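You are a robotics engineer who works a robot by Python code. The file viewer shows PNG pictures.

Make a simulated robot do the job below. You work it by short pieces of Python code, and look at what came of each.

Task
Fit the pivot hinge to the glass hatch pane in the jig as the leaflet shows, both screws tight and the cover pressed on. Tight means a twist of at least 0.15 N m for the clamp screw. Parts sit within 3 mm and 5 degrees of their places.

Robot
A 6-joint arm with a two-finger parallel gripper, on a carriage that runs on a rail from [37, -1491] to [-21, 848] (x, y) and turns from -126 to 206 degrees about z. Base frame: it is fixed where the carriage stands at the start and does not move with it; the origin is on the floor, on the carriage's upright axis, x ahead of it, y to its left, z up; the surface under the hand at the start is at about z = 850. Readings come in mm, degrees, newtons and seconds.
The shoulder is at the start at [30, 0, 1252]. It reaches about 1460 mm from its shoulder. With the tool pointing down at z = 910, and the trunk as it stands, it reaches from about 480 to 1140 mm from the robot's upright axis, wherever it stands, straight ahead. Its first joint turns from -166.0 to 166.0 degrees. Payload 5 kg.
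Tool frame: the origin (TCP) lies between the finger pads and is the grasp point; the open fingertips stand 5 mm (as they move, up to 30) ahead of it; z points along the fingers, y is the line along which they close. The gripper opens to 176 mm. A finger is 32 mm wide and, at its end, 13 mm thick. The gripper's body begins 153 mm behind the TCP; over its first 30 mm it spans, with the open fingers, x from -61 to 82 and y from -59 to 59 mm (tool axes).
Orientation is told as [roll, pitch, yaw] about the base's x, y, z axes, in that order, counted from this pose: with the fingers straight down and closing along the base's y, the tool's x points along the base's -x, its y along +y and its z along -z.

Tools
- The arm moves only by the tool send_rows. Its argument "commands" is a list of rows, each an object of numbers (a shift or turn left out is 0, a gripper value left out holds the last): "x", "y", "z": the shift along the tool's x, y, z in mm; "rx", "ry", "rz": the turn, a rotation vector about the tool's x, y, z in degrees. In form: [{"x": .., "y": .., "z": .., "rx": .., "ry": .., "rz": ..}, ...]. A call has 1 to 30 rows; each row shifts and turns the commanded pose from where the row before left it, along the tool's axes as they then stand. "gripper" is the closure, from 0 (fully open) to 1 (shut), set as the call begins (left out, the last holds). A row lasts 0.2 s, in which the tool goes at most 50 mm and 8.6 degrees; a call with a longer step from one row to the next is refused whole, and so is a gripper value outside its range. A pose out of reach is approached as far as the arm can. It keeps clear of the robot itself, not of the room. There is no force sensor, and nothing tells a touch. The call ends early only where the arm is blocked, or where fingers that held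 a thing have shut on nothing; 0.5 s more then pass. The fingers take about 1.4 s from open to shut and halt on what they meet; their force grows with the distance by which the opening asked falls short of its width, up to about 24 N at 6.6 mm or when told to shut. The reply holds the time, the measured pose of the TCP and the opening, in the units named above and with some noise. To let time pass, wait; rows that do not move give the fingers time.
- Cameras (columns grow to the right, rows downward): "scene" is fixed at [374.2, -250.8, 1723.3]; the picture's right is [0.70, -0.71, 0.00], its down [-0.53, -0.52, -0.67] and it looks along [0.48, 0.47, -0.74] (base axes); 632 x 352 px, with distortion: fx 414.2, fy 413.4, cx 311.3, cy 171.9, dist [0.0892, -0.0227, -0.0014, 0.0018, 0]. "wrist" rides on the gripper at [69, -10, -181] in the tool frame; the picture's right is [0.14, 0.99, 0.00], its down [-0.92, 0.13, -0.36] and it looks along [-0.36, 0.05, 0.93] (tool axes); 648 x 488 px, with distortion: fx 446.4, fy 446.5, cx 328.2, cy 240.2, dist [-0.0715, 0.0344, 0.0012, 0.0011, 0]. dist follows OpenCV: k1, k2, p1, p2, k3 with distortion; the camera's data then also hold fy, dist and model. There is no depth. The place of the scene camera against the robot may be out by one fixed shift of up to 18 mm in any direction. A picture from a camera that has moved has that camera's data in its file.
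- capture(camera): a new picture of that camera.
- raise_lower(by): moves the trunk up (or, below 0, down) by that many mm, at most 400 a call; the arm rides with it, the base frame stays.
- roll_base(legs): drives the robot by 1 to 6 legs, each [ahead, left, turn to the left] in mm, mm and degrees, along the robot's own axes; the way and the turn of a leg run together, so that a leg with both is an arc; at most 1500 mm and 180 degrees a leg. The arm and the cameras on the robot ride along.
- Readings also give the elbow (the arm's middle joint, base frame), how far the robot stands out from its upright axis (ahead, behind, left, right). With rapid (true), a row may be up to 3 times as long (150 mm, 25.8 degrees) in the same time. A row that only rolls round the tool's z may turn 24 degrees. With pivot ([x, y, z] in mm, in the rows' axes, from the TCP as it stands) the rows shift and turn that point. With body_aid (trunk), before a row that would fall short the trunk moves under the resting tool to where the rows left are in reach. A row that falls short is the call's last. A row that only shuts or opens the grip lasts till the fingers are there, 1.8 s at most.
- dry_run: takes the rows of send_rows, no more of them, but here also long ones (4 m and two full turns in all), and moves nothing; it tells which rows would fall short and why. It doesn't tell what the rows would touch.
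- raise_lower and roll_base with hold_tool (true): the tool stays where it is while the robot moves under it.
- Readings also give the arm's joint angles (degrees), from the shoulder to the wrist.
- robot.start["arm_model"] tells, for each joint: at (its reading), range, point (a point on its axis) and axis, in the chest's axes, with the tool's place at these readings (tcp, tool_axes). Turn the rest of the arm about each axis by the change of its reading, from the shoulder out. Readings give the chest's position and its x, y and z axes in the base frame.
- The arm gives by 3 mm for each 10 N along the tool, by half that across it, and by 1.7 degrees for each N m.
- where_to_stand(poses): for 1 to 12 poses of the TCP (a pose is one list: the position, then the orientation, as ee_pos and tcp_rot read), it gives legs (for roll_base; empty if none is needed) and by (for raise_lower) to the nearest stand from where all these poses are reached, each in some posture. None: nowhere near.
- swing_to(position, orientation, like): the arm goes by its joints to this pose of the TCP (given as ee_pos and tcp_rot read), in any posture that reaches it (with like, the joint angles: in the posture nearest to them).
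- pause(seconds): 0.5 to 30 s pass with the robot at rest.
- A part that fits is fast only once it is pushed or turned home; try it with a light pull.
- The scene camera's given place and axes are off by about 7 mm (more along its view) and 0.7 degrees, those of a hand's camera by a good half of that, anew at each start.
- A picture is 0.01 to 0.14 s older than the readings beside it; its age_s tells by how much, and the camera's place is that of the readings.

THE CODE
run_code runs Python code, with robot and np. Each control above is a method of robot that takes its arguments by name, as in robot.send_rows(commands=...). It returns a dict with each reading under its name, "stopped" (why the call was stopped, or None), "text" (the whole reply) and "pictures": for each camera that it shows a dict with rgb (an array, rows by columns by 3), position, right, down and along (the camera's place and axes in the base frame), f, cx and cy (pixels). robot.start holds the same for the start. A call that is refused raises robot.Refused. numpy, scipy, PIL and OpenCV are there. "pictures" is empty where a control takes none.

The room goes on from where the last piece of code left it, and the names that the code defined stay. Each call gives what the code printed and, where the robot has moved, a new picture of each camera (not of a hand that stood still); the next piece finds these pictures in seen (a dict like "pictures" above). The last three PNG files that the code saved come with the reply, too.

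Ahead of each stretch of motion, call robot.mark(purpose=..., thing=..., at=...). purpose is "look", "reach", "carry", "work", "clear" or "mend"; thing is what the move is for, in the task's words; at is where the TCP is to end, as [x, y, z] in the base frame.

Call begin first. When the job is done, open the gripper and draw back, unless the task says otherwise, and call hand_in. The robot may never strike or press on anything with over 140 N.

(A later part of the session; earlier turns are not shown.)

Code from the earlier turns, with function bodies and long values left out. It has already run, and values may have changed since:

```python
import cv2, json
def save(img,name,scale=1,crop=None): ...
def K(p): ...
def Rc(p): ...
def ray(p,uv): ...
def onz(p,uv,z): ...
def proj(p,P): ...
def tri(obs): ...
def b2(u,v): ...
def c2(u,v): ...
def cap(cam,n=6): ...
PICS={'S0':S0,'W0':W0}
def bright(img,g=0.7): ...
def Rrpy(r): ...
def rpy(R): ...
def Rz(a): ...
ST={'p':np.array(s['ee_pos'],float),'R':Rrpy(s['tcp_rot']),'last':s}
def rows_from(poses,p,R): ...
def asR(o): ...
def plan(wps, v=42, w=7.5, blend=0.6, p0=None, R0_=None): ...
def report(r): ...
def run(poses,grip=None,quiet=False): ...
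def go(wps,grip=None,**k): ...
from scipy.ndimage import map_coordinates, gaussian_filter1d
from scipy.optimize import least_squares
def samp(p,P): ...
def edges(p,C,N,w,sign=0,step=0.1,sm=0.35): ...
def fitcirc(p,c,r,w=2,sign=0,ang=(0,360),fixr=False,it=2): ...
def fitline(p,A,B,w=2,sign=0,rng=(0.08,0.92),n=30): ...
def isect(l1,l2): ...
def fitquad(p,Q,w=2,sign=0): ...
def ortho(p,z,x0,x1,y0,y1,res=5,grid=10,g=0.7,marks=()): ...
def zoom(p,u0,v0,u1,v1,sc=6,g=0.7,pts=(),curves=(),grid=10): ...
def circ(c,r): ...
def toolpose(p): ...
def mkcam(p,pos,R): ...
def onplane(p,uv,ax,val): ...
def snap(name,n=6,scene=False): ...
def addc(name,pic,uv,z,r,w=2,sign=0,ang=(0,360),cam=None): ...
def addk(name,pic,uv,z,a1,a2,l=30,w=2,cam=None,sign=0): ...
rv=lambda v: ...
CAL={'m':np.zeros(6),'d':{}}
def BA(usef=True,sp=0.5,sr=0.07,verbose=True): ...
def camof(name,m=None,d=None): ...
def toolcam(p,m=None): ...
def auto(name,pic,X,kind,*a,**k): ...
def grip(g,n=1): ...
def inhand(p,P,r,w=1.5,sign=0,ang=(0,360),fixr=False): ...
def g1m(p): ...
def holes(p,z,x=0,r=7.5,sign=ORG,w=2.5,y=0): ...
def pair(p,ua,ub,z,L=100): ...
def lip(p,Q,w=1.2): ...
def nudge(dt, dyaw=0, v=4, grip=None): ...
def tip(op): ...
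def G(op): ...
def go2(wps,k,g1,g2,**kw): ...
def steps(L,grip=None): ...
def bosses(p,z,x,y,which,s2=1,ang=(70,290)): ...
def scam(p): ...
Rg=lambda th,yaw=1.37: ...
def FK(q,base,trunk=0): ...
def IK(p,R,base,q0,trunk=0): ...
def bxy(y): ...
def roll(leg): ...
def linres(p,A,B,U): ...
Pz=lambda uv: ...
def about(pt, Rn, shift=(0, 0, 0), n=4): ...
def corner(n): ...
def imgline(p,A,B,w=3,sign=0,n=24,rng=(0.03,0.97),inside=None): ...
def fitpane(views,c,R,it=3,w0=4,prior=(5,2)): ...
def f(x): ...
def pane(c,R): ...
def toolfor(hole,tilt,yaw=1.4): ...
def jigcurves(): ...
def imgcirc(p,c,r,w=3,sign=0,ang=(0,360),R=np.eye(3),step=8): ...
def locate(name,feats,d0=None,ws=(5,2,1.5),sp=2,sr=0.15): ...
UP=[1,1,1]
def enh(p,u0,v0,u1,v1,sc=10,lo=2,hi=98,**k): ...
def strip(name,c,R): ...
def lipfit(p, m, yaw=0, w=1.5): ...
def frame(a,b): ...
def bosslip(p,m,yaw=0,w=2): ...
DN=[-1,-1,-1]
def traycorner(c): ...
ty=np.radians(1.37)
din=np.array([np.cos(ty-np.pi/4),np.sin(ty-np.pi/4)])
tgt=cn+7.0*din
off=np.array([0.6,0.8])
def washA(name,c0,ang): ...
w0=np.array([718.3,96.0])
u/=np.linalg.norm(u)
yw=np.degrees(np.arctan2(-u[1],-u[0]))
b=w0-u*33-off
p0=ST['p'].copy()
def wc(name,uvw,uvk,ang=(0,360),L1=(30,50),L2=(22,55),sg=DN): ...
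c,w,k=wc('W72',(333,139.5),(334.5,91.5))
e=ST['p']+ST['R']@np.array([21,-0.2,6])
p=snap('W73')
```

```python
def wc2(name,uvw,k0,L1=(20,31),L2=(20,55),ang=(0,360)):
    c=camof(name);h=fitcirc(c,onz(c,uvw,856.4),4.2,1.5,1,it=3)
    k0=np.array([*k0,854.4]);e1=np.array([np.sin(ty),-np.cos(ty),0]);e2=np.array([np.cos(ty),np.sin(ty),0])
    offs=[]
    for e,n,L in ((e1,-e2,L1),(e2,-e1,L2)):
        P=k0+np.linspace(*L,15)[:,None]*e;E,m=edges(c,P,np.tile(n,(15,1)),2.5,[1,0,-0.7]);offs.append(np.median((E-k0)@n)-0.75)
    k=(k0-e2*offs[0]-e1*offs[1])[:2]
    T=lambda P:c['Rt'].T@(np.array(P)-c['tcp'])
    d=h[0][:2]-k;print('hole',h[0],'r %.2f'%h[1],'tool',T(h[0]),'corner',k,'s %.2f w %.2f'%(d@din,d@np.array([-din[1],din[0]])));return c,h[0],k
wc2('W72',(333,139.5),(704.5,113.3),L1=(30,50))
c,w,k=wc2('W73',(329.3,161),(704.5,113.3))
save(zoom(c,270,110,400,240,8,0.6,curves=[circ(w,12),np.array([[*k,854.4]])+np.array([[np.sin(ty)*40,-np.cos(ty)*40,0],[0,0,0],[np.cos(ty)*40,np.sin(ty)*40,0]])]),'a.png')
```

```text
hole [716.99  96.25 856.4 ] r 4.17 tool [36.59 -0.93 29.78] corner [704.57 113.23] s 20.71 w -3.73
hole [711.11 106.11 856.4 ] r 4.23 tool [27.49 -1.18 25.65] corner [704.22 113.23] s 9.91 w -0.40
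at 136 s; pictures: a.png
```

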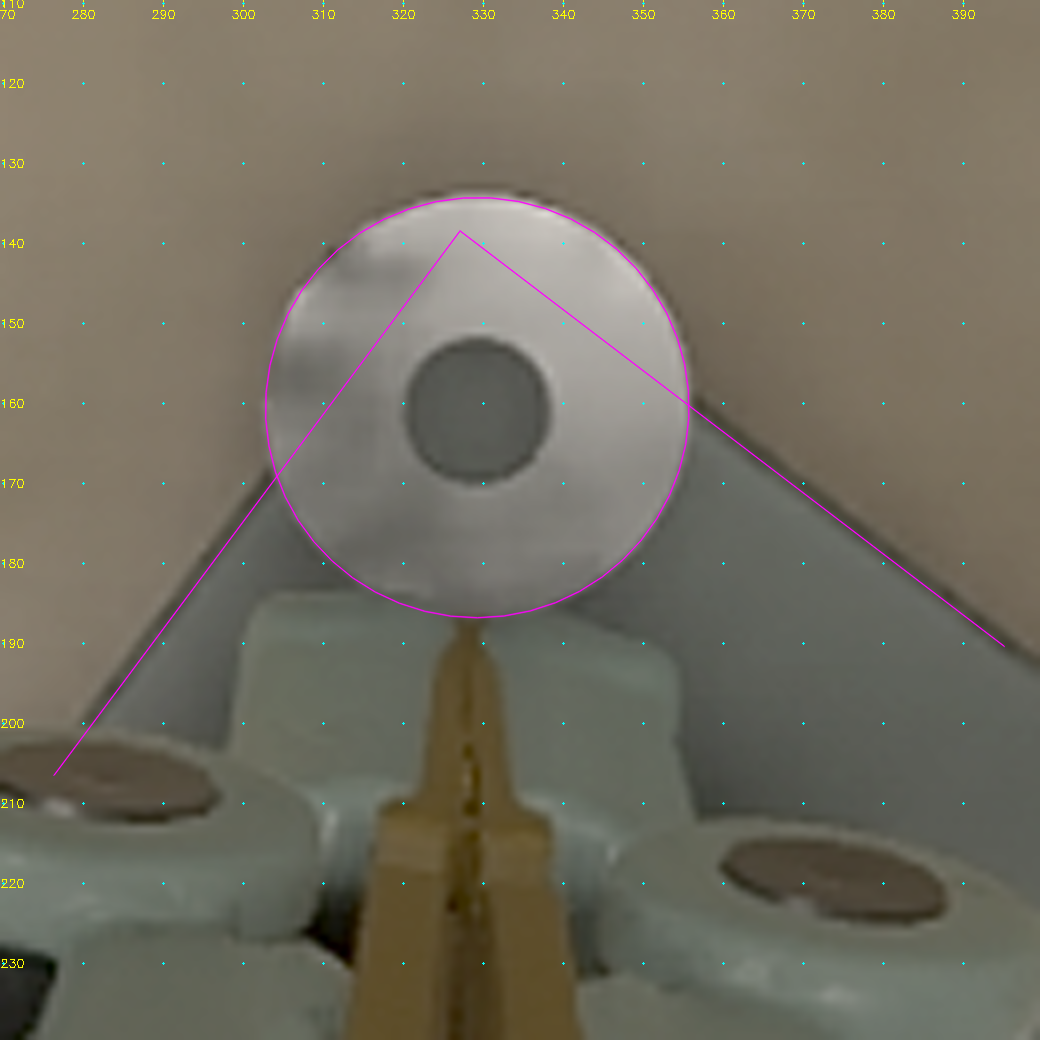

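```python
steps([[1.3,-0.2,0],[1.2,-0.2,0],[0,0,0],[-2.5,0,-2],[0,0,-8]])
p=snap('W74');c,w,k=wc2('W74',proj(camof('W74'),np.array([709.6,108.3,856.4])),(704.5,113.6),L1=(20,28))
save(zoom(c,270,110,400,240,8,0.6,curves=[circ(w,12),np.array([[*k,854.4]])+np.array([[np.sin(ty)*40,-np.cos(ty)*40,0],[0,0,0],[np.cos(ty)*40,np.sin(ty)*40,0]])]),'a.png')
```

```text
t 137.3 cmd [723.22  84.53 890.  ] [  0.     0.   -59.81] | meas [725.3, 84.1, 889.6] [0.3, 0.2, -59.7] grip 0.1 J [5.3, 47.8, 0.0, 114.0, 0.7, 18.0, 53.4]  
W74 cam-derived TCP [726.13  84.32 889.24] [  0.31   0.01 -59.68] minus cmd [ 2.92 -0.2  -0.76] [ 0.17 -0.26  0.14]
hole [711.11 110.47 856.4 ] r 4.21 tool [30.15  0.05 32.85] corner [705.73 115.38] s 7.28 w 0.16
at 137 s; pictures: scene, wrist, a.png
```

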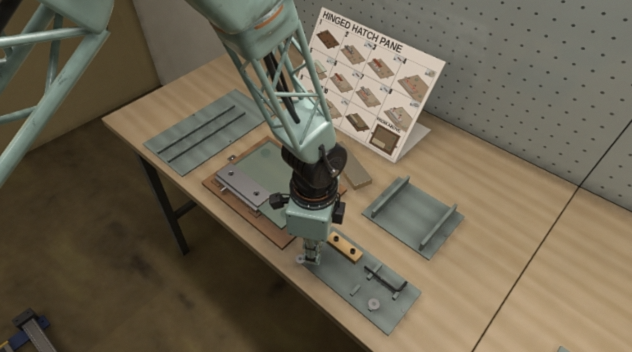

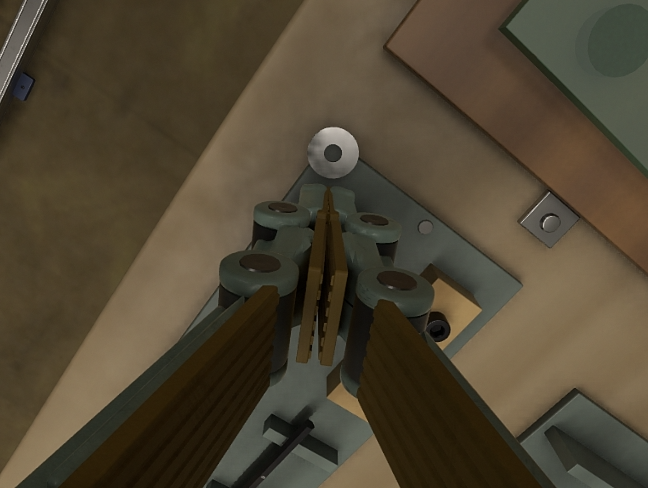

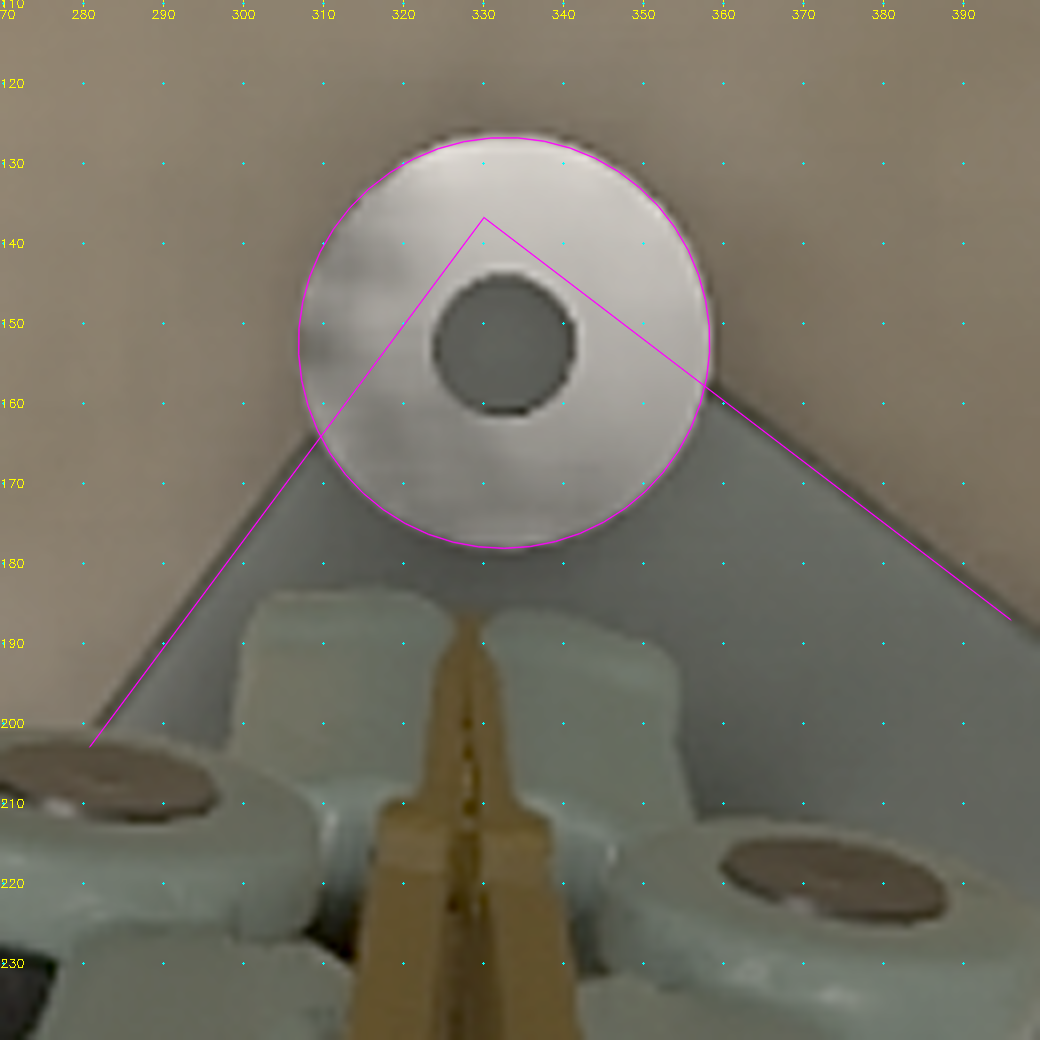

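```python
wcmd=np.array([708.35,110.45]);g0=wcmd-din*12.5
robot.mark(purpose='reach',thing='first washer',at=[float(g0[0]),float(g0[1]),882.0])
go([([*(g0+din*6),889],[0,0,-43.8],10),([*g0,885],None,5),([*g0,881.6],None,4)],grip=G(38))
p=snap('W75');c=camof('W75')
h=fitcirc(c,onz(c,proj(toolcam(p),np.array([-12.5,0,25.7])),856.4),4.2,2.5,1,it=3);print(h,c['Rt'].T@(h[0]-c['tcp']))
save(enh(p,260,170,390,300,8),'a.png')
```

```text
t 139.0 cmd [699.3  119.07 881.6 ] [  0.    0.  -43.8] | meas [701.3, 118.9, 882.8] [0.2, -0.4, -43.8] grip 37.9 J [2.4, 47.4, 0.0, 117.6, 0.0, 14.5, 41.1]  
W75 cam-derived TCP [702.67 119.83 881.89] [  0.33  -0.44 -43.74] minus cmd [3.36 0.75 0.29] [-0.06 -0.54  0.06]
(array([711.02, 110.78, 856.4 ]), np.float64(4.2053646839766285), np.float64(0.02392196984045336)) [-12.1   -0.91  25.58]
at 139 s; pictures: scene, wrist, a.png
```

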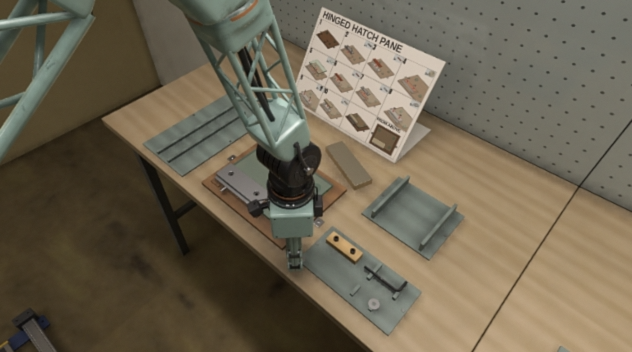

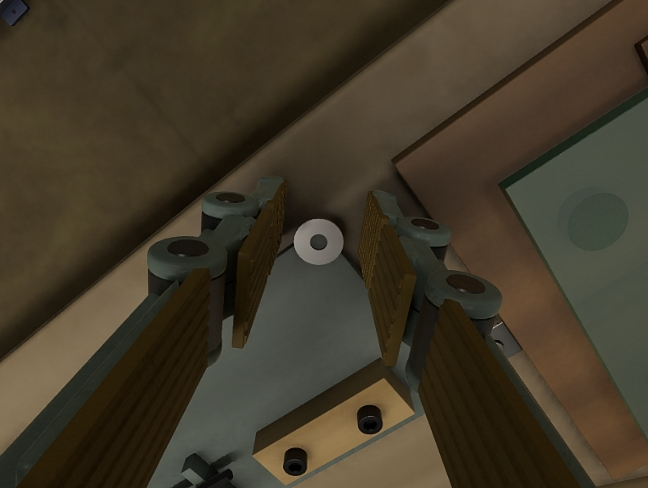

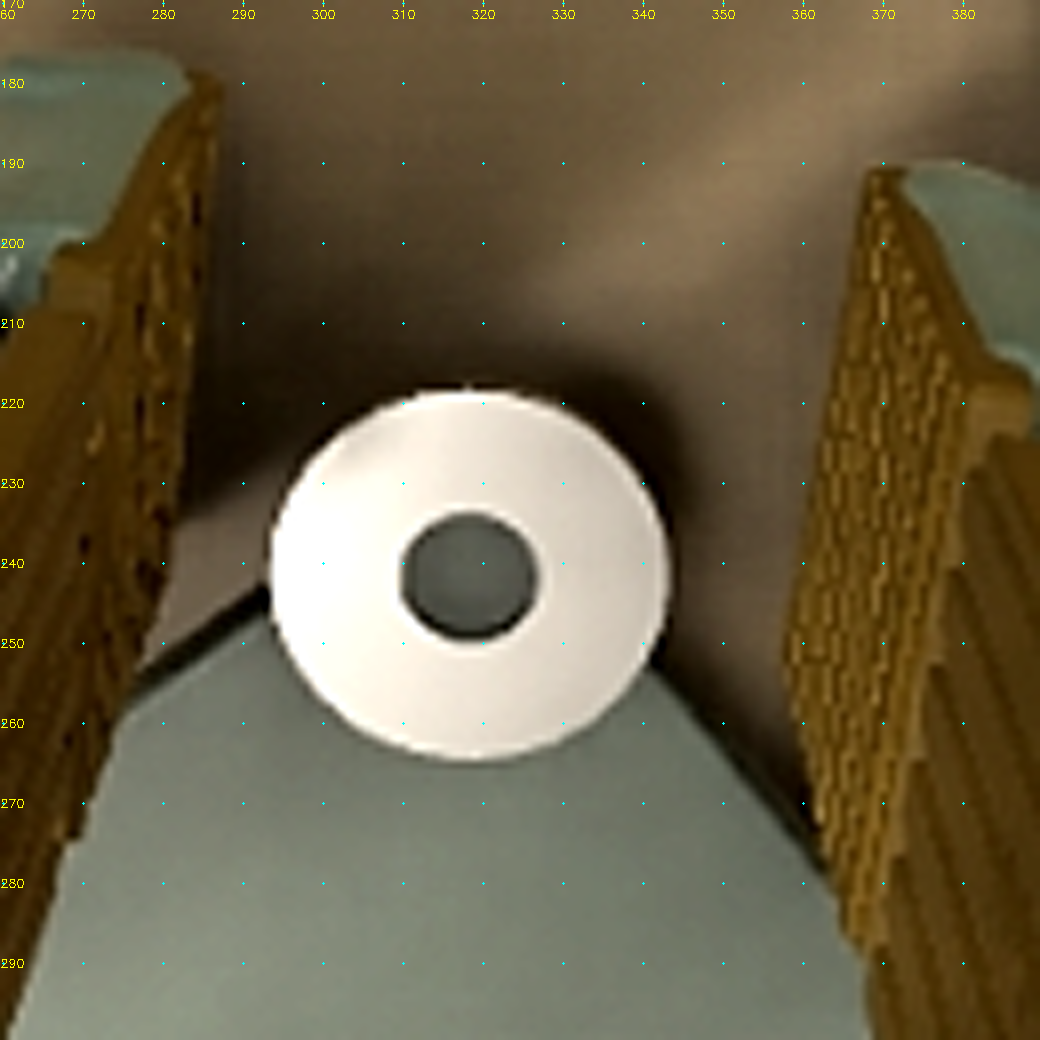

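```python
grip(G(20.0))
p=snap('W76');tc=toolcam(p)
print(inhand(p,[-12.1,0,25.6],4.2,1.5,1))
save(enh(p,260,170,390,300,8),'a.png')
```

```text
t 139.8 cmd [699.3  119.07 881.6 ] [  0.    0.  -43.8] | meas [700.8, 119.8, 884.5] [0.2, -0.4, -43.9] grip 22.1 J [2.4, 47.4, 0.0, 117.6, -0.4, 14.6, 41.6]  
W76 cam-derived TCP [701.58 118.41 881.68] [  0.11  -0.38 -43.98] minus cmd [ 2.28 -0.66  0.08] [-0.18 -0.35 -0.18]
(array([-12.9 ,  -0.18,  25.6 ]), np.float64(4.1692289981428745), np.float64(0.03180409113399474))
at 140 s; pictures: scene, wrist, a.png
```

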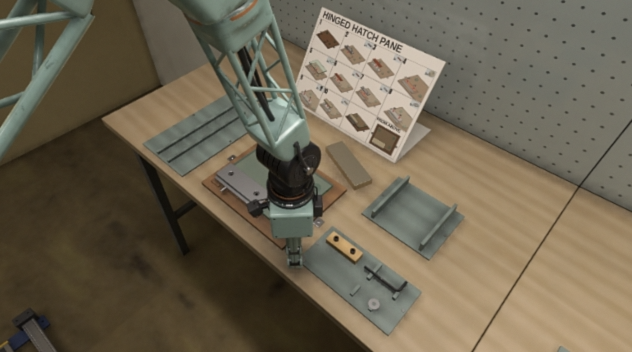

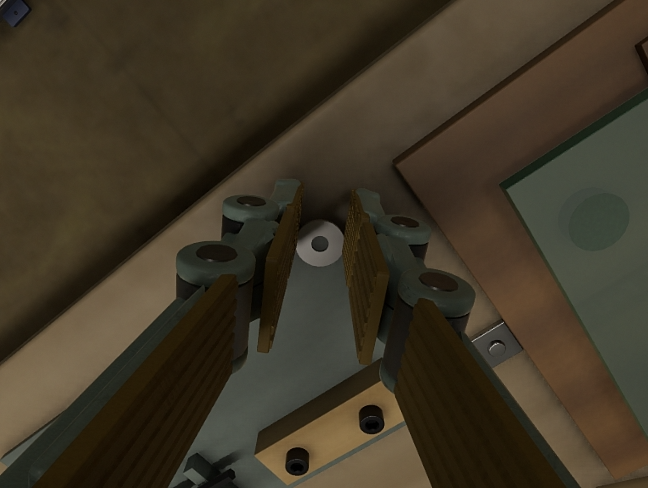

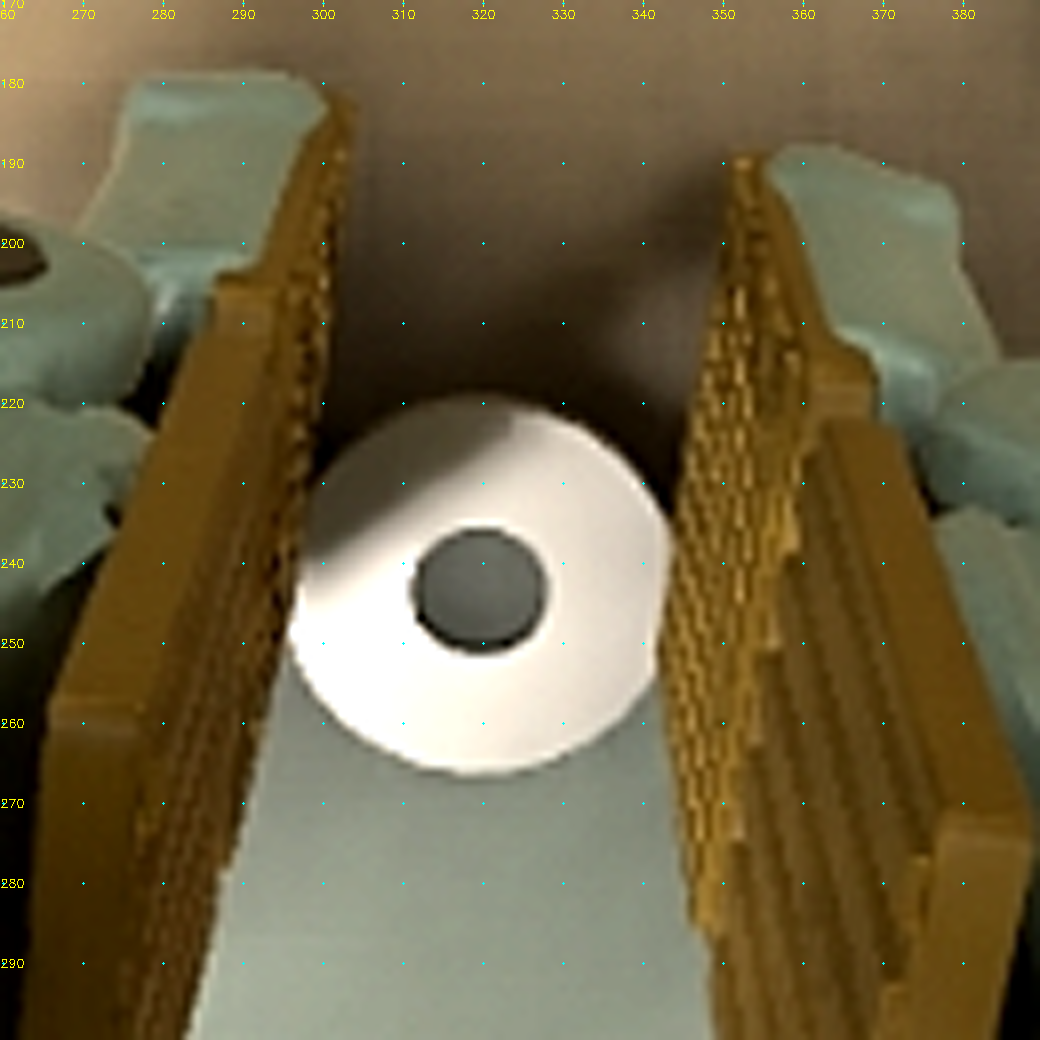

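```python
robot.mark(purpose='carry',thing='first washer',at=[741.0,311.0,920.0])
go([(ST['p']+[0,0,8],None,6),(ST['p']+[3,0,20],[0,0,-38],14)])
p=snap('W77')
print(inhand(p,[-12.9,0,25.6],4.2,1.5,0))
save(enh(p,260,170,390,300,8),'a.png')
```

```text
t 141.0 cmd [702.3  119.07 901.6 ] [  0.   0. -38.] | meas [704.8, 118.4, 901.6] [0.3, 0.0, -38.1] grip 22.1 J [2.6, 45.9, 0.0, 117.2, 0.9, 16.8, 34.2]  
W77 cam-derived TCP [704.27 118.83 902.2 ] [  0.31  -0.04 -37.99] minus cmd [ 1.97 -0.25  0.6 ] [ 0.22 -0.22  0.01]
(array([-12.93,  -0.17,  25.6 ]), np.float64(4.195369338052418), np.float64(0.034210482628423744))
at 141 s; pictures: scene, wrist, a.png
```

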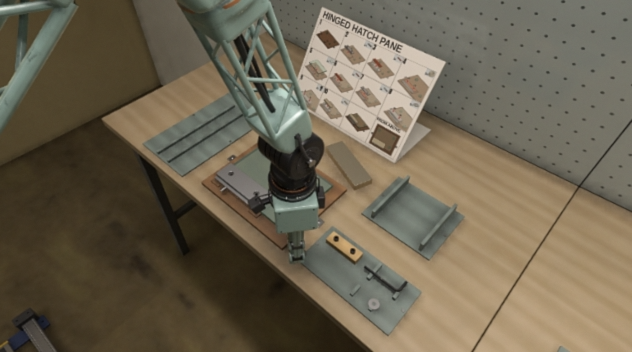

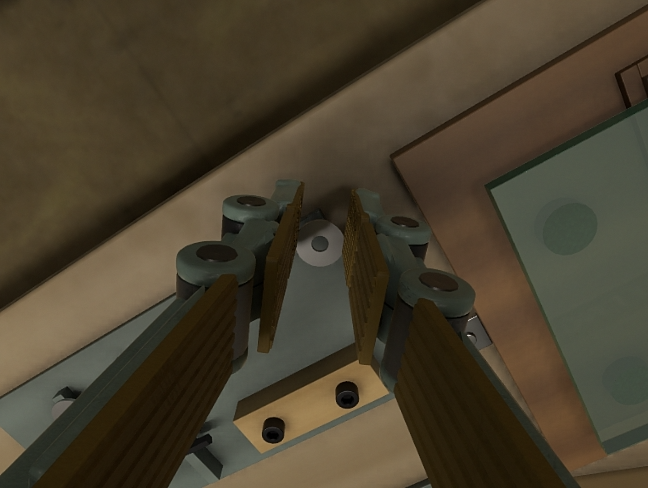

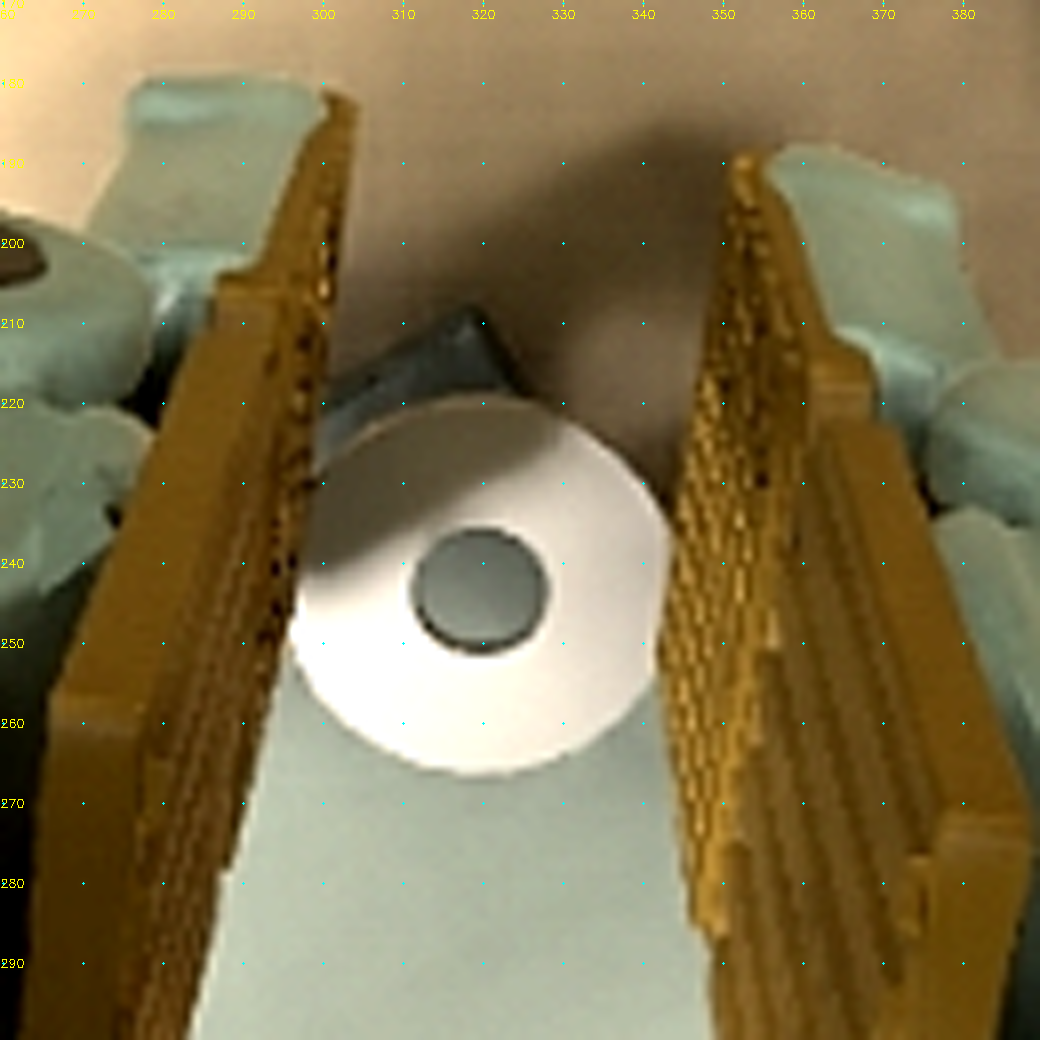

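```python
go([([712,160,935],[0,0,-26],30),([738,295,938],[0,0,0.8],36),([740.7,310.6,930],None,14),([740.7,310.6,920.5],None,6)])
p=snap('W78');tc=toolcam(p)
print(inhand(p,[-12.9,0,25.6],12,1.5,0,ang=(-50,50,130,230),fixr=True))
save(bright(p['rgb'],0.7),'b.png',2)
save(enh(p,260,170,390,300,8),'a.png')
```

```text
t 143.4 cmd [740.7 310.6 920.5] [0.  0.  0.8] | meas [741.2, 312.7, 920.7] [-0.1, -0.3, 1.2] grip 22.1 J [-13.0, 46.5, 0.0, 109.8, -0.3, 23.4, 11.9]  
W78 cam-derived TCP [742.52 312.61 918.93] [ 0.02 -0.35  1.02] minus cmd [ 1.82  2.01 -1.57] [ 0.02 -0.35  0.22]
(array([-12.88,  -0.04,  25.6 ]), 12, np.float64(0.13249869195147035))
at 143 s; pictures: scene, wrist, b.png, a.png
```

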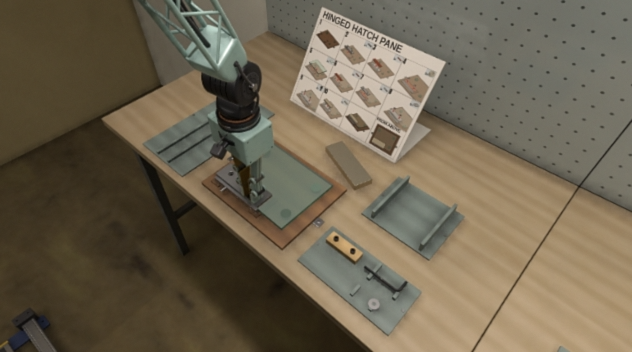

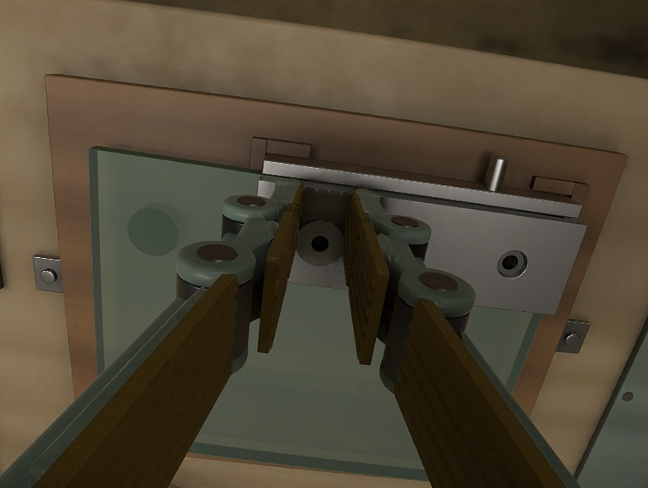

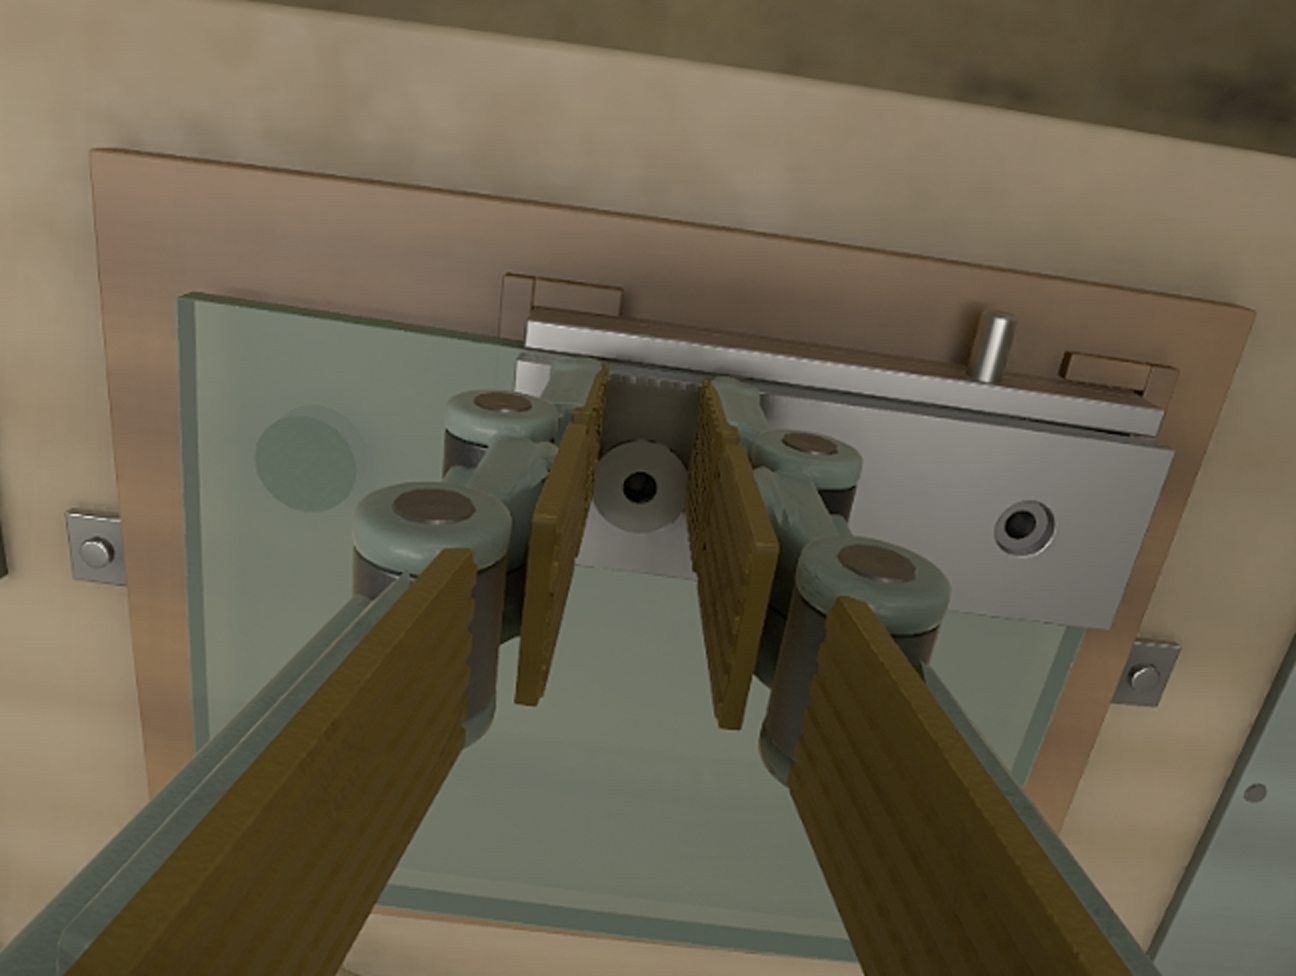

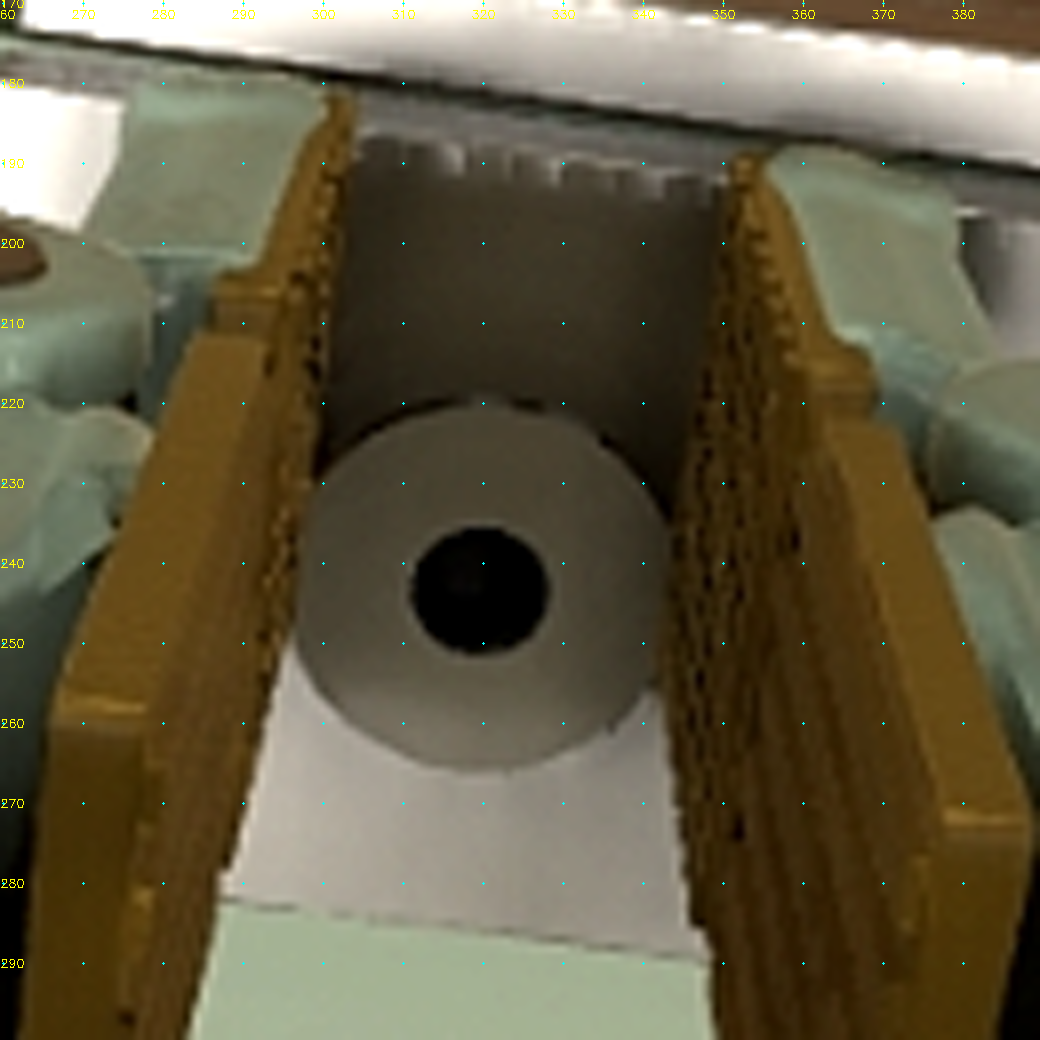

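```python
for n,q in PICS.items():
    if 'cmd' in q and n[0]=='W' and int(''.join(ch for ch in n if ch.isdigit()))>=52: print(n,q['cmd'][0],rpy(q['cmd'][1]),q['grip'])
save(enh(p,305,228,335,258,24,lo=0,hi=24),'a.png')
```

```text
W52 [753.14 361.29 900.25] [0.   0.   1.25] 162.4
W53 [752.61 361.03 889.87] [0.  0.  0.5] 162.4
W54 [752.61 361.03 889.87] [0.  0.  0.5] 176.0
W55 [932.6 630.3 876.5] [0.  0.  1.3] 176.0
W56 [932.6 630.3 876.5] [0.  0.  1.3] 163.8
W57 [753.72 360.87 901.12] [0.   0.   0.98] 163.8
W58 [752.75 359.99 896.32] [0.   0.   0.98] 163.8
W59 [753.64 360.9  893.92] [0.   0.   0.98] 163.8
W60 [753.64 360.9  893.92] [0.   0.   0.98] 175.9
W61 [753.64 335.9  940.  ] [0.   0.   0.98] 175.9
W62 [754.2  22.4 898.8] [0. 0. 1.] 33.9
W63 [753.06  22.03 883.3 ] [0. 0. 1.] 33.9
W64 [753.06  22.03 883.3 ] [0. 0. 1.] 0.2
W65 [753.06  22.03 883.3 ] [0. 0. 1.] 32.8
W66 [754.28  17.7  880.8 ] [0. 0. 1.] 32.8
W67 [754.28  17.7  880.8 ] [0. 0. 1.] 23.3
W68 [754.28  21.7  915.  ] [0. 0. 1.] 21.4
W69 [754.28  21.7  915.  ] [0. 0. 1.] 21.4
W70 [713.5  100.86 882.4 ] [ 0.    0.   25.47] 32.6
W71 [702.77 116.57 882.7 ] [ 0.    0.   25.47] 20.4
W72 [734.29  66.67 886.  ] [  0.     0.   -59.81] 19.8
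W73 [723.56  84.73 880.  ] [  0.     0.   -59.81] 0.1
W74 [723.22  84.53 890.  ] [  0.     0.   -59.81] 0.1
W75 [699.3  119.07 881.6 ] [  0.    0.  -43.8] 37.9
W76 [699.3  119.07 881.6 ] [  0.    0.  -43.8] 22.1
W77 [702.3  119.07 901.6 ] [  0.   0. -38.] 22.1
W78 [740.7 310.6 920.5] [0.  0.  0.8] 22.1
at 143 s; pictures: a.png
```

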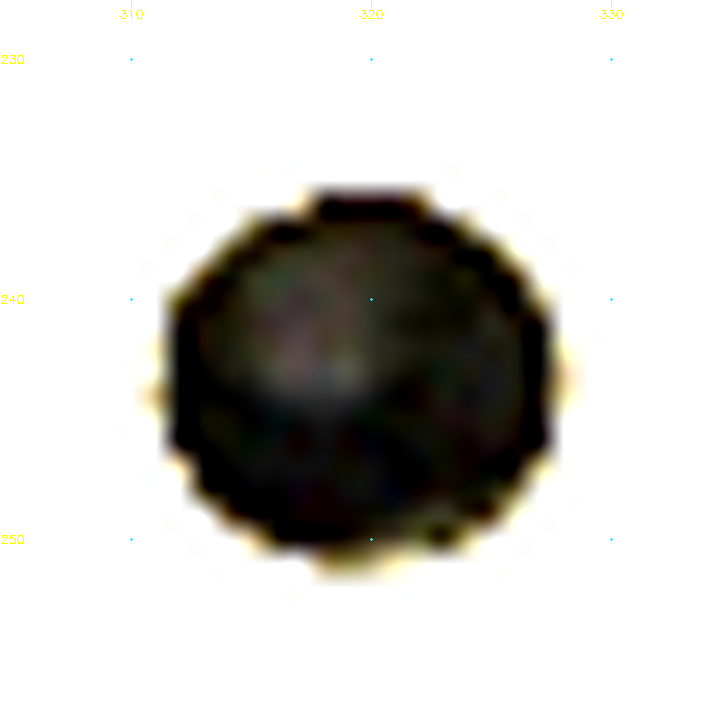

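```python
BA=np.array([754.1,311.3,886.5]);BB=BA+100*np.array([-np.sin(np.radians(1.1)),np.cos(np.radians(1.1)),0])
for n in ('W60','W61'):
    c=locate(n,[(BA,4.1,UP,(0,360)),(BB,4.1,UP,(0,360))],d0=np.zeros(6),ws=(5,5,2,1.5,1.5))
    print(fitcirc(c,BA,4.1,1,1),fitcirc(c,BB,4.1,1,1))
c=camof('W61')
save(zoom(c,0,0,648,488,2,0.7,curves=[circ(BA,4.1),circ(BB,4.1)],grid=50),'a.png')
save(ortho(c,890,710,800,260,460,6),'b.png')
```

```text
W60 d [-1.48  0.23  0.44 -0.05 -0.    0.14] tcp [753.07 360.91 895.41] [-0.27 -0.17  1.26] minus cmd [-0.57  0.    1.49] [-0.26 -0.18  0.28] res [(42, 0.1), (45, 0.1)]
(array([754.09, 311.27, 886.5 ]), np.float64(4.102234869069917), np.float64(0.06628685608084073)) (array([752.2 , 411.28, 886.5 ]), np.float64(4.113006260629254), np.float64(0.04228976101038384))
W61 d [-0.54 -0.11  0.06  0.01  0.    0.  ] tcp [752.94 336.58 939.11] [-0.03 -0.29  1.24] minus cmd [-0.69  0.68 -0.89] [-0.02 -0.29  0.27] res [(36, 0.12), (38, 0.12)]
(array([754.01, 311.46, 886.5 ]), np.float64(4.000766115405102), np.float64(0.17294960883944954)) (array([752.13, 411.38, 886.5 ]), np.float64(4.01414908125971), np.float64(0.10404150177705596))
at 143 s; pictures: a.png, b.png
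```

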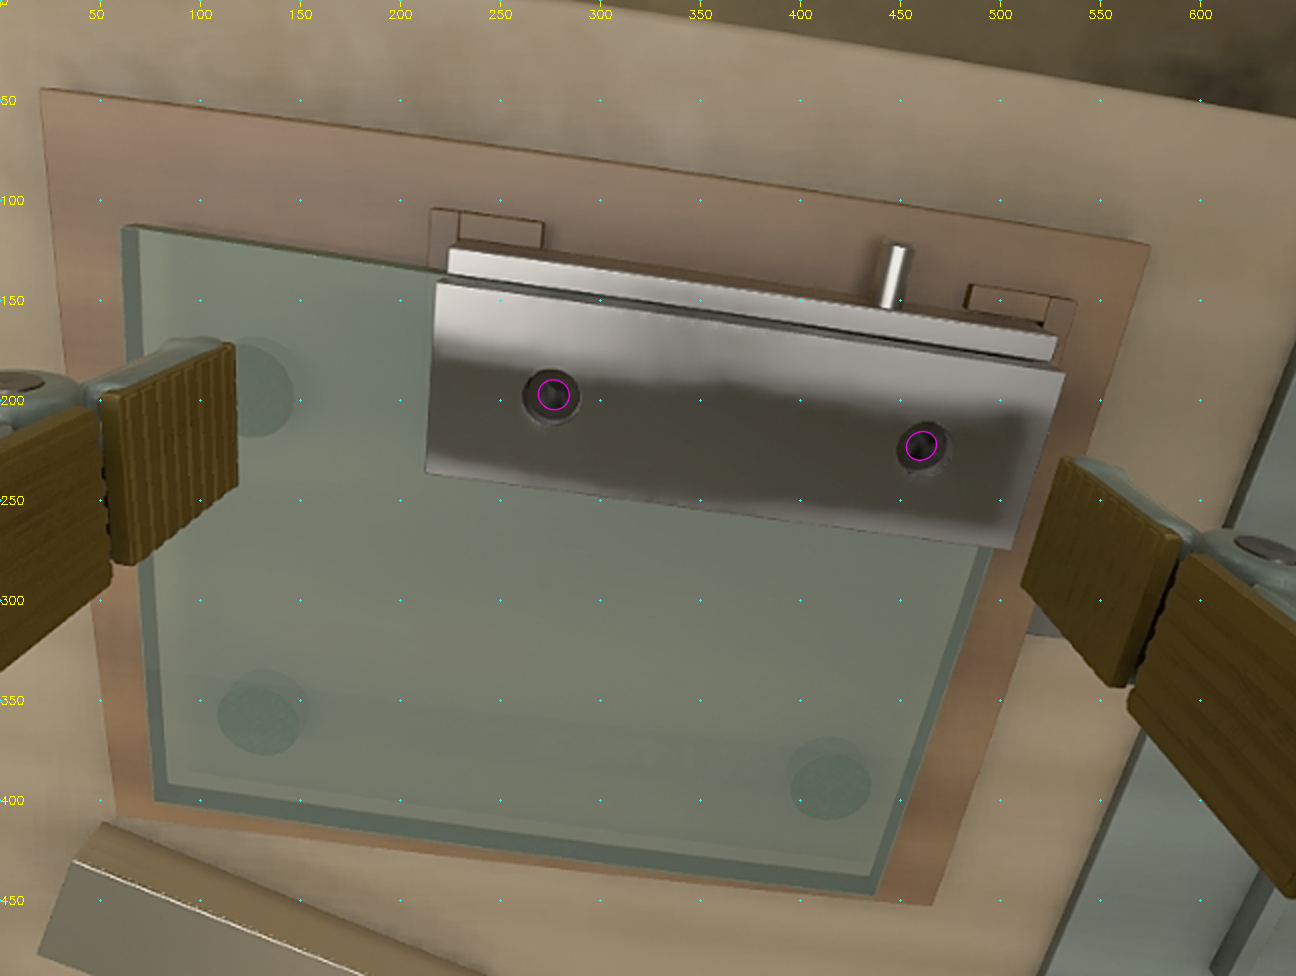

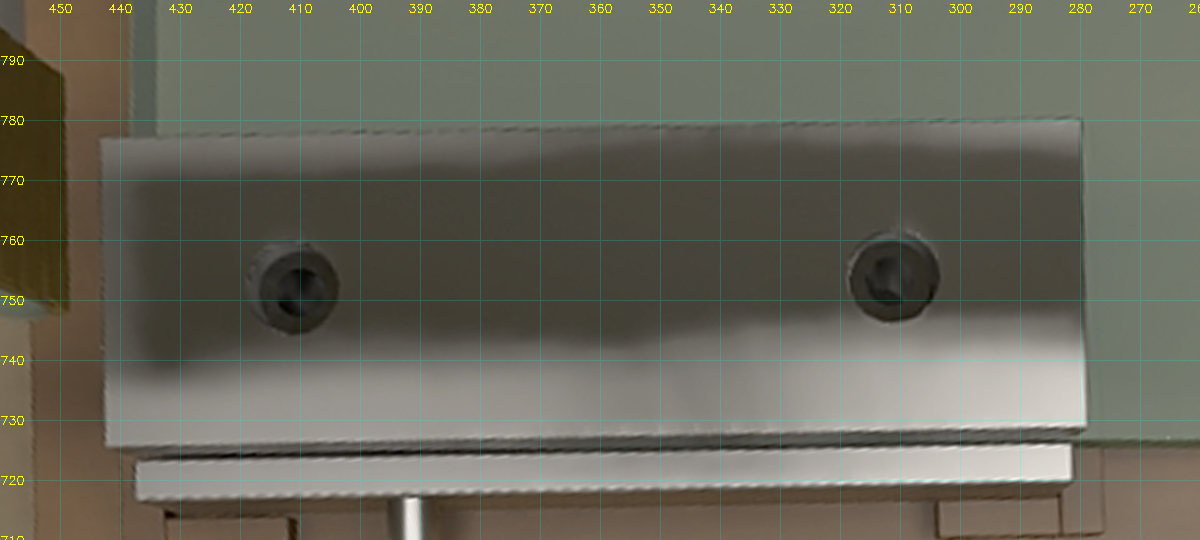

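```python
ay=np.radians(1.1);AX=np.array([np.cos(ay),np.sin(ay),0]);AY=np.array([-np.sin(ay),np.cos(ay),0]);AO=(BA+BB)/2;AO[2]=0
AW=lambda x,y,z:AO+AX*x+AY*y+np.array([0,0,z])
AI=lambda P:np.array([(P-AO)@AX,(P-AO)@AY,P[2]])
c=camof('W60');LN={}
for nm,a,b in (('near',(-26,-82),(-26,82)),('far',(26,-82),(26,82)),('endA',(-26,-82),(26,-82)),('endB',(-26,82),(26,82))):
    for n in ('W61','W60'):
        l=fitline(camof(n),AW(*a,890),AW(*b,890),0.9);print(n,nm,AI(l[0]),AI(l[1]),round(l[2],2))
    LN[nm]=l[:2]
for n in ('W61','W60'):
    for y in (-50,50): h=fitcirc(camof(n),AW(0,y,890),7.5,0.8,0,ang=(100,260),fixr=True);print(n,AI(h[0]),h[1:])
save(zoom(c,100,130,560,330,3,0.7,curves=[circ(BA,4.1),circ(BB,4.1)]+[np.linspace(*l,20) for l in LN.values()],grid=50),'a.png')
```

```text
W61 near [-25.8 -82.  890. ] [-26.02  82.   890.  ] 0.04
W60 near [-25.69 -82.   890.  ] [-26.1  82.  890. ] 0.03
W61 far [ 26.2 -82.  890. ] [ 24.98  82.   890.  ] 0.15
W60 far [ 25.27 -82.   890.  ] [ 25.97  82.   890.  ] 0.06
W61 endA [-26.  -81.8 890. ] [ 26.   -82.29 890.  ] 0.08
W60 endA [-26.   -82.29 890.  ] [ 26.   -82.38 890.  ] 0.11
W61 endB [-26.    81.59 890.  ] [ 26.    81.23 890.  ] 0.06
W60 endB [-26.    81.56 890.  ] [ 26.    81.86 890.  ] 0.06
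W61 [ -0.41 -50.2  890.  ] (7.5, np.float64(0.06217834641452491))
W61 [ -0.3   49.62 890.  ] (7.5, np.float64(0.1904823972266203))
W60 [ -0.24 -50.38 890.  ] (7.5, np.float64(0.11455307968147421))
W60 [ -0.16  49.71 890.  ] (7.5, np.float64(0.12174528166222043))
at 143 s; pictures: a.png
```

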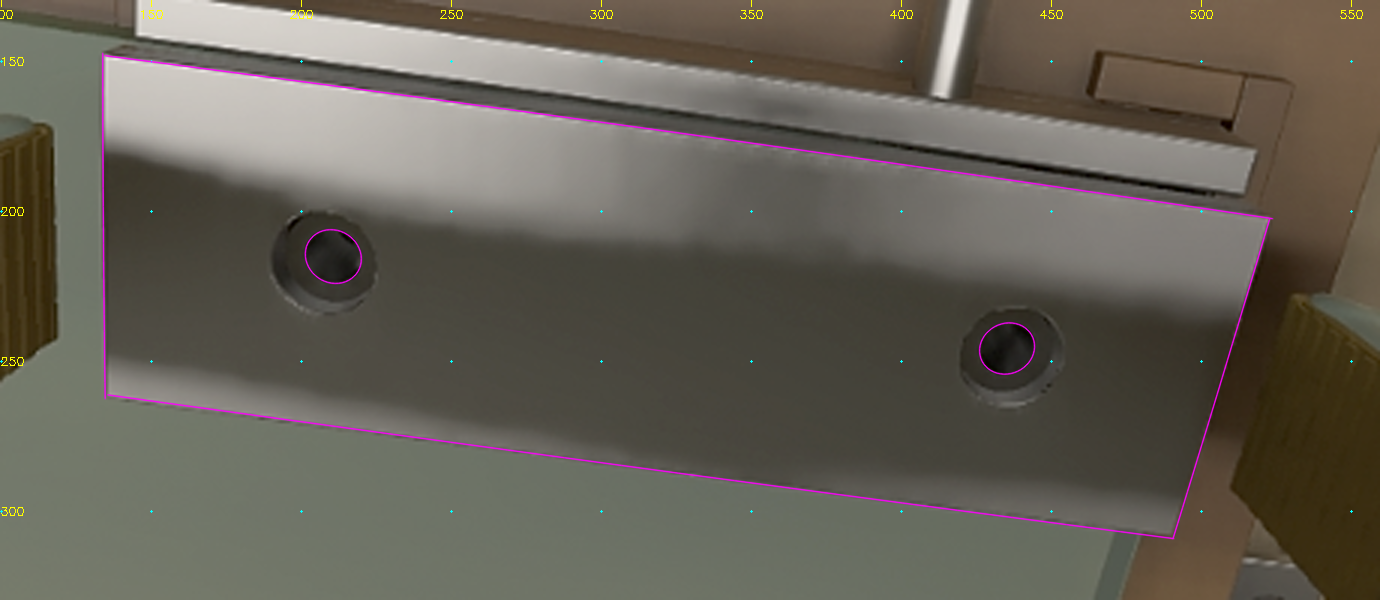

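```python
def imgline(p,A,B,w=3,sign=0,n=30):
    P=np.linspace(A,B,n+2)[1:-1];U=proj(p,P);D=proj(p,P+(B-A)*1e-3)-U;D/=np.linalg.norm(D,axis=1)[:,None];N=np.c_[-D[:,1],D[:,0]]
    t=np.arange(-w-2,w+2.01,0.1);Q=U[:,None]+N[:,None]*t[None,:,None];im=p['rgb'].astype(float)
    I=np.mean([np.stack([map_coordinates(im[...,k],[Q[...,1]+s*D[:,1:2],Q[...,0]+s*D[:,0:1]],order=1,cval=np.nan) for k in range(3)],-1) for s in (-2,-1,0,1,2)],0)
    g=np.linalg.norm(gaussian_filter1d(I,6,axis=1,order=1),axis=2)
    ok=~np.isnan(g).any(1);g=np.nan_to_num(g)*(np.abs(t)<=w);o=t[g.argmax(1)];ok&=(np.abs(o)<w-0.15)&(g.max(1)>0.4)
    return P[ok],(U+N*o[:,None])[ok],N[ok]
def fmask(op):
    s=(op-22)*1.05;m=np.zeros((488,648),np.uint8)
    Lf=np.array([(306,178),(272,176),(268,192),(220,192),(218,238),(174,242),(174,295),(0,450),(0,488),(205,488),(240,372),(272,358),(298,262)],float);Lf[:,0]-=s*np.interp(Lf[:,1],[180,260,488],[1,1.5,1.2])
    Rf=np.array([(348,184),(382,188),(388,210),(434,216),(434,266),(478,282),(478,338),(585,488),(452,488),(398,396),(358,368),(340,255)],float);Rf[:,0]+=s*np.interp(Rf[:,1],[180,260,488],[1,1.5,1.2])
    for F in (Lf,Rf): cv2.fillPoly(m,[F.astype(np.int32)],1)
    return cv2.dilate(m,np.ones((7,7),np.uint8))
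LINES={'near':(AW(-25.72,-82,890),AW(-26.07,82,890)),'far':(AW(25.75,-82,890),AW(25.6,82,890)),'endA':(AW(-26,-82.3,890),AW(26,-82.35,890)),'endB':(AW(-26,81.62,890),AW(26,81.7,890))}
def reg(name,keys=None,circs=(),d0=None,ws=(6,3,1.5,1.5),quiet=False):
    keys=list(LINES) if keys is None else keys
    d=np.zeros(6) if d0 is None else np.array(d0,float);M=fmask(PICS[name]['grip']) if PICS[name]['grip']<100 else np.zeros((488,648))
    def vis(x):
        if len(x[0])==0: return x
        U=x[1].round().astype(int);ok=M[np.clip(U[:,1],0,487),np.clip(U[:,0],0,647)]==0;return tuple(a[ok] for a in x)
    for w in ws:
        cam=camof(name,None,d);D=[(k,vis(imgline(cam,*LINES[k],w))) for k in keys]+[('c',vis(imgcirc(cam,c,r,min(w,2.5),sg,ang))) for c,r,sg,ang in circs];D=[x for x in D if len(x[1][0])>1]
        def f(x,s_=False):
            cam=camof(name,None,x);r=[((proj(cam,P)-U)*N).sum(1) for k,(P,U,N) in D]
            return r if s_ else np.r_[np.concatenate([np.sign(q)*np.sqrt(np.log1p((q/max(0.6,w/3))**2)) for q in r]),x[:3]/2,x[3:]/0.15]
        d=least_squares(f,d).x
    CAL['d'][name]=d;c=camof(name)
    if not quiet:
        print(name,'d',d,'tcp',c['tcp'],rpy(c['Rt']),'minus cmd',c['tcp']-PICS[name]['cmd'][0]);print('  res',[(k[0],len(r),round(float(np.median(r)),2),round(float(np.median(np.abs(r))),2)) for k,r in zip(D,f(d,True))])
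    return c
c=reg('W61',circs=[(BA,4.1,UP,(0,360)),(BB,4.1,UP,(0,360))],d0=CAL['d']['W61'],ws=(2,1.5))
EX={'jnear':((20,45),(574,123),860),'jleft':((20,45),(58,408),860),'jright':((574,123),(467,452),860),'pleft':((61,114),(77,400),880),'pfar':((77,400),(437,447),880)}
for k_,(a,b,z) in EX.items():
    A_,B_=onz(c,a,z),onz(c,b,z)
    for n in ('W60','W61'):
        l=fitline(camof(n),A_,B_,1.2,n=60);print(k_,n,AI(l[0]),AI(l[1]),round(l[2],2))
    LINES[k_]=l[:2]
TT=lambda c,P:c['Rt'].T@(np.array(P,float)-c['tcp'])
for keys in (['near','far','endA','endB'],None):
    c=reg('W78',keys,circs=[(BB,4.1,UP,(0,360))]);print('bore A axis at washer level, tool',TT(c,[*BA[:2],c['tcp'][2]-26]),'plate z',TT(c,[*BA[:2],890])[2])
save(zoom(c,0,0,648,488,2,0.7,curves=[circ(BA,4.1),circ(BB,4.1)]+[np.linspace(*l,20) for l in LINES.values()],grid=0),'a.png')
```

```text
W61 d [-0.66 -0.34  0.61  0.11 -0.01  0.03] tcp [752.82 336.35 939.65] [ 0.07 -0.29  1.27] minus cmd [-0.82  0.45 -0.35]
  res [('near', 30, 0.07, 0.1), ('far', 30, 0.12, 0.61), ('endA', 30, 0.01, 0.19), ('endB', 30, -0.19, 0.19), ('c', 35, 0.07, 0.18), ('c', 36, -0.02, 0.1)]
jnear W60 [ -57.9  -198.93  860.  ] [-60.08 109.95 860.  ] 0.08
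jnear W61 [ -57.98 -198.93  860.  ] [-60.06 109.95 860.  ] 0.05
Traceback (most recent call last):
  File "code107", line 36, in <module>
    l=fitline(camof(n),A_,B_,1.2,n=60);print(k_,n,AI(l[0]),AI(l[1]),round(l[2],2))
  File "code7", line 40, in fitline
    o=least_squares(lambda x:x[0]*(1-uu)+x[1]*uu-e,[np.median(e)]*2,loss='cauchy',f_scale=0.2)
ValueError: Initial guess is outside of provided bounds
at 143 s; pictures: none, as the robot has not moved
```

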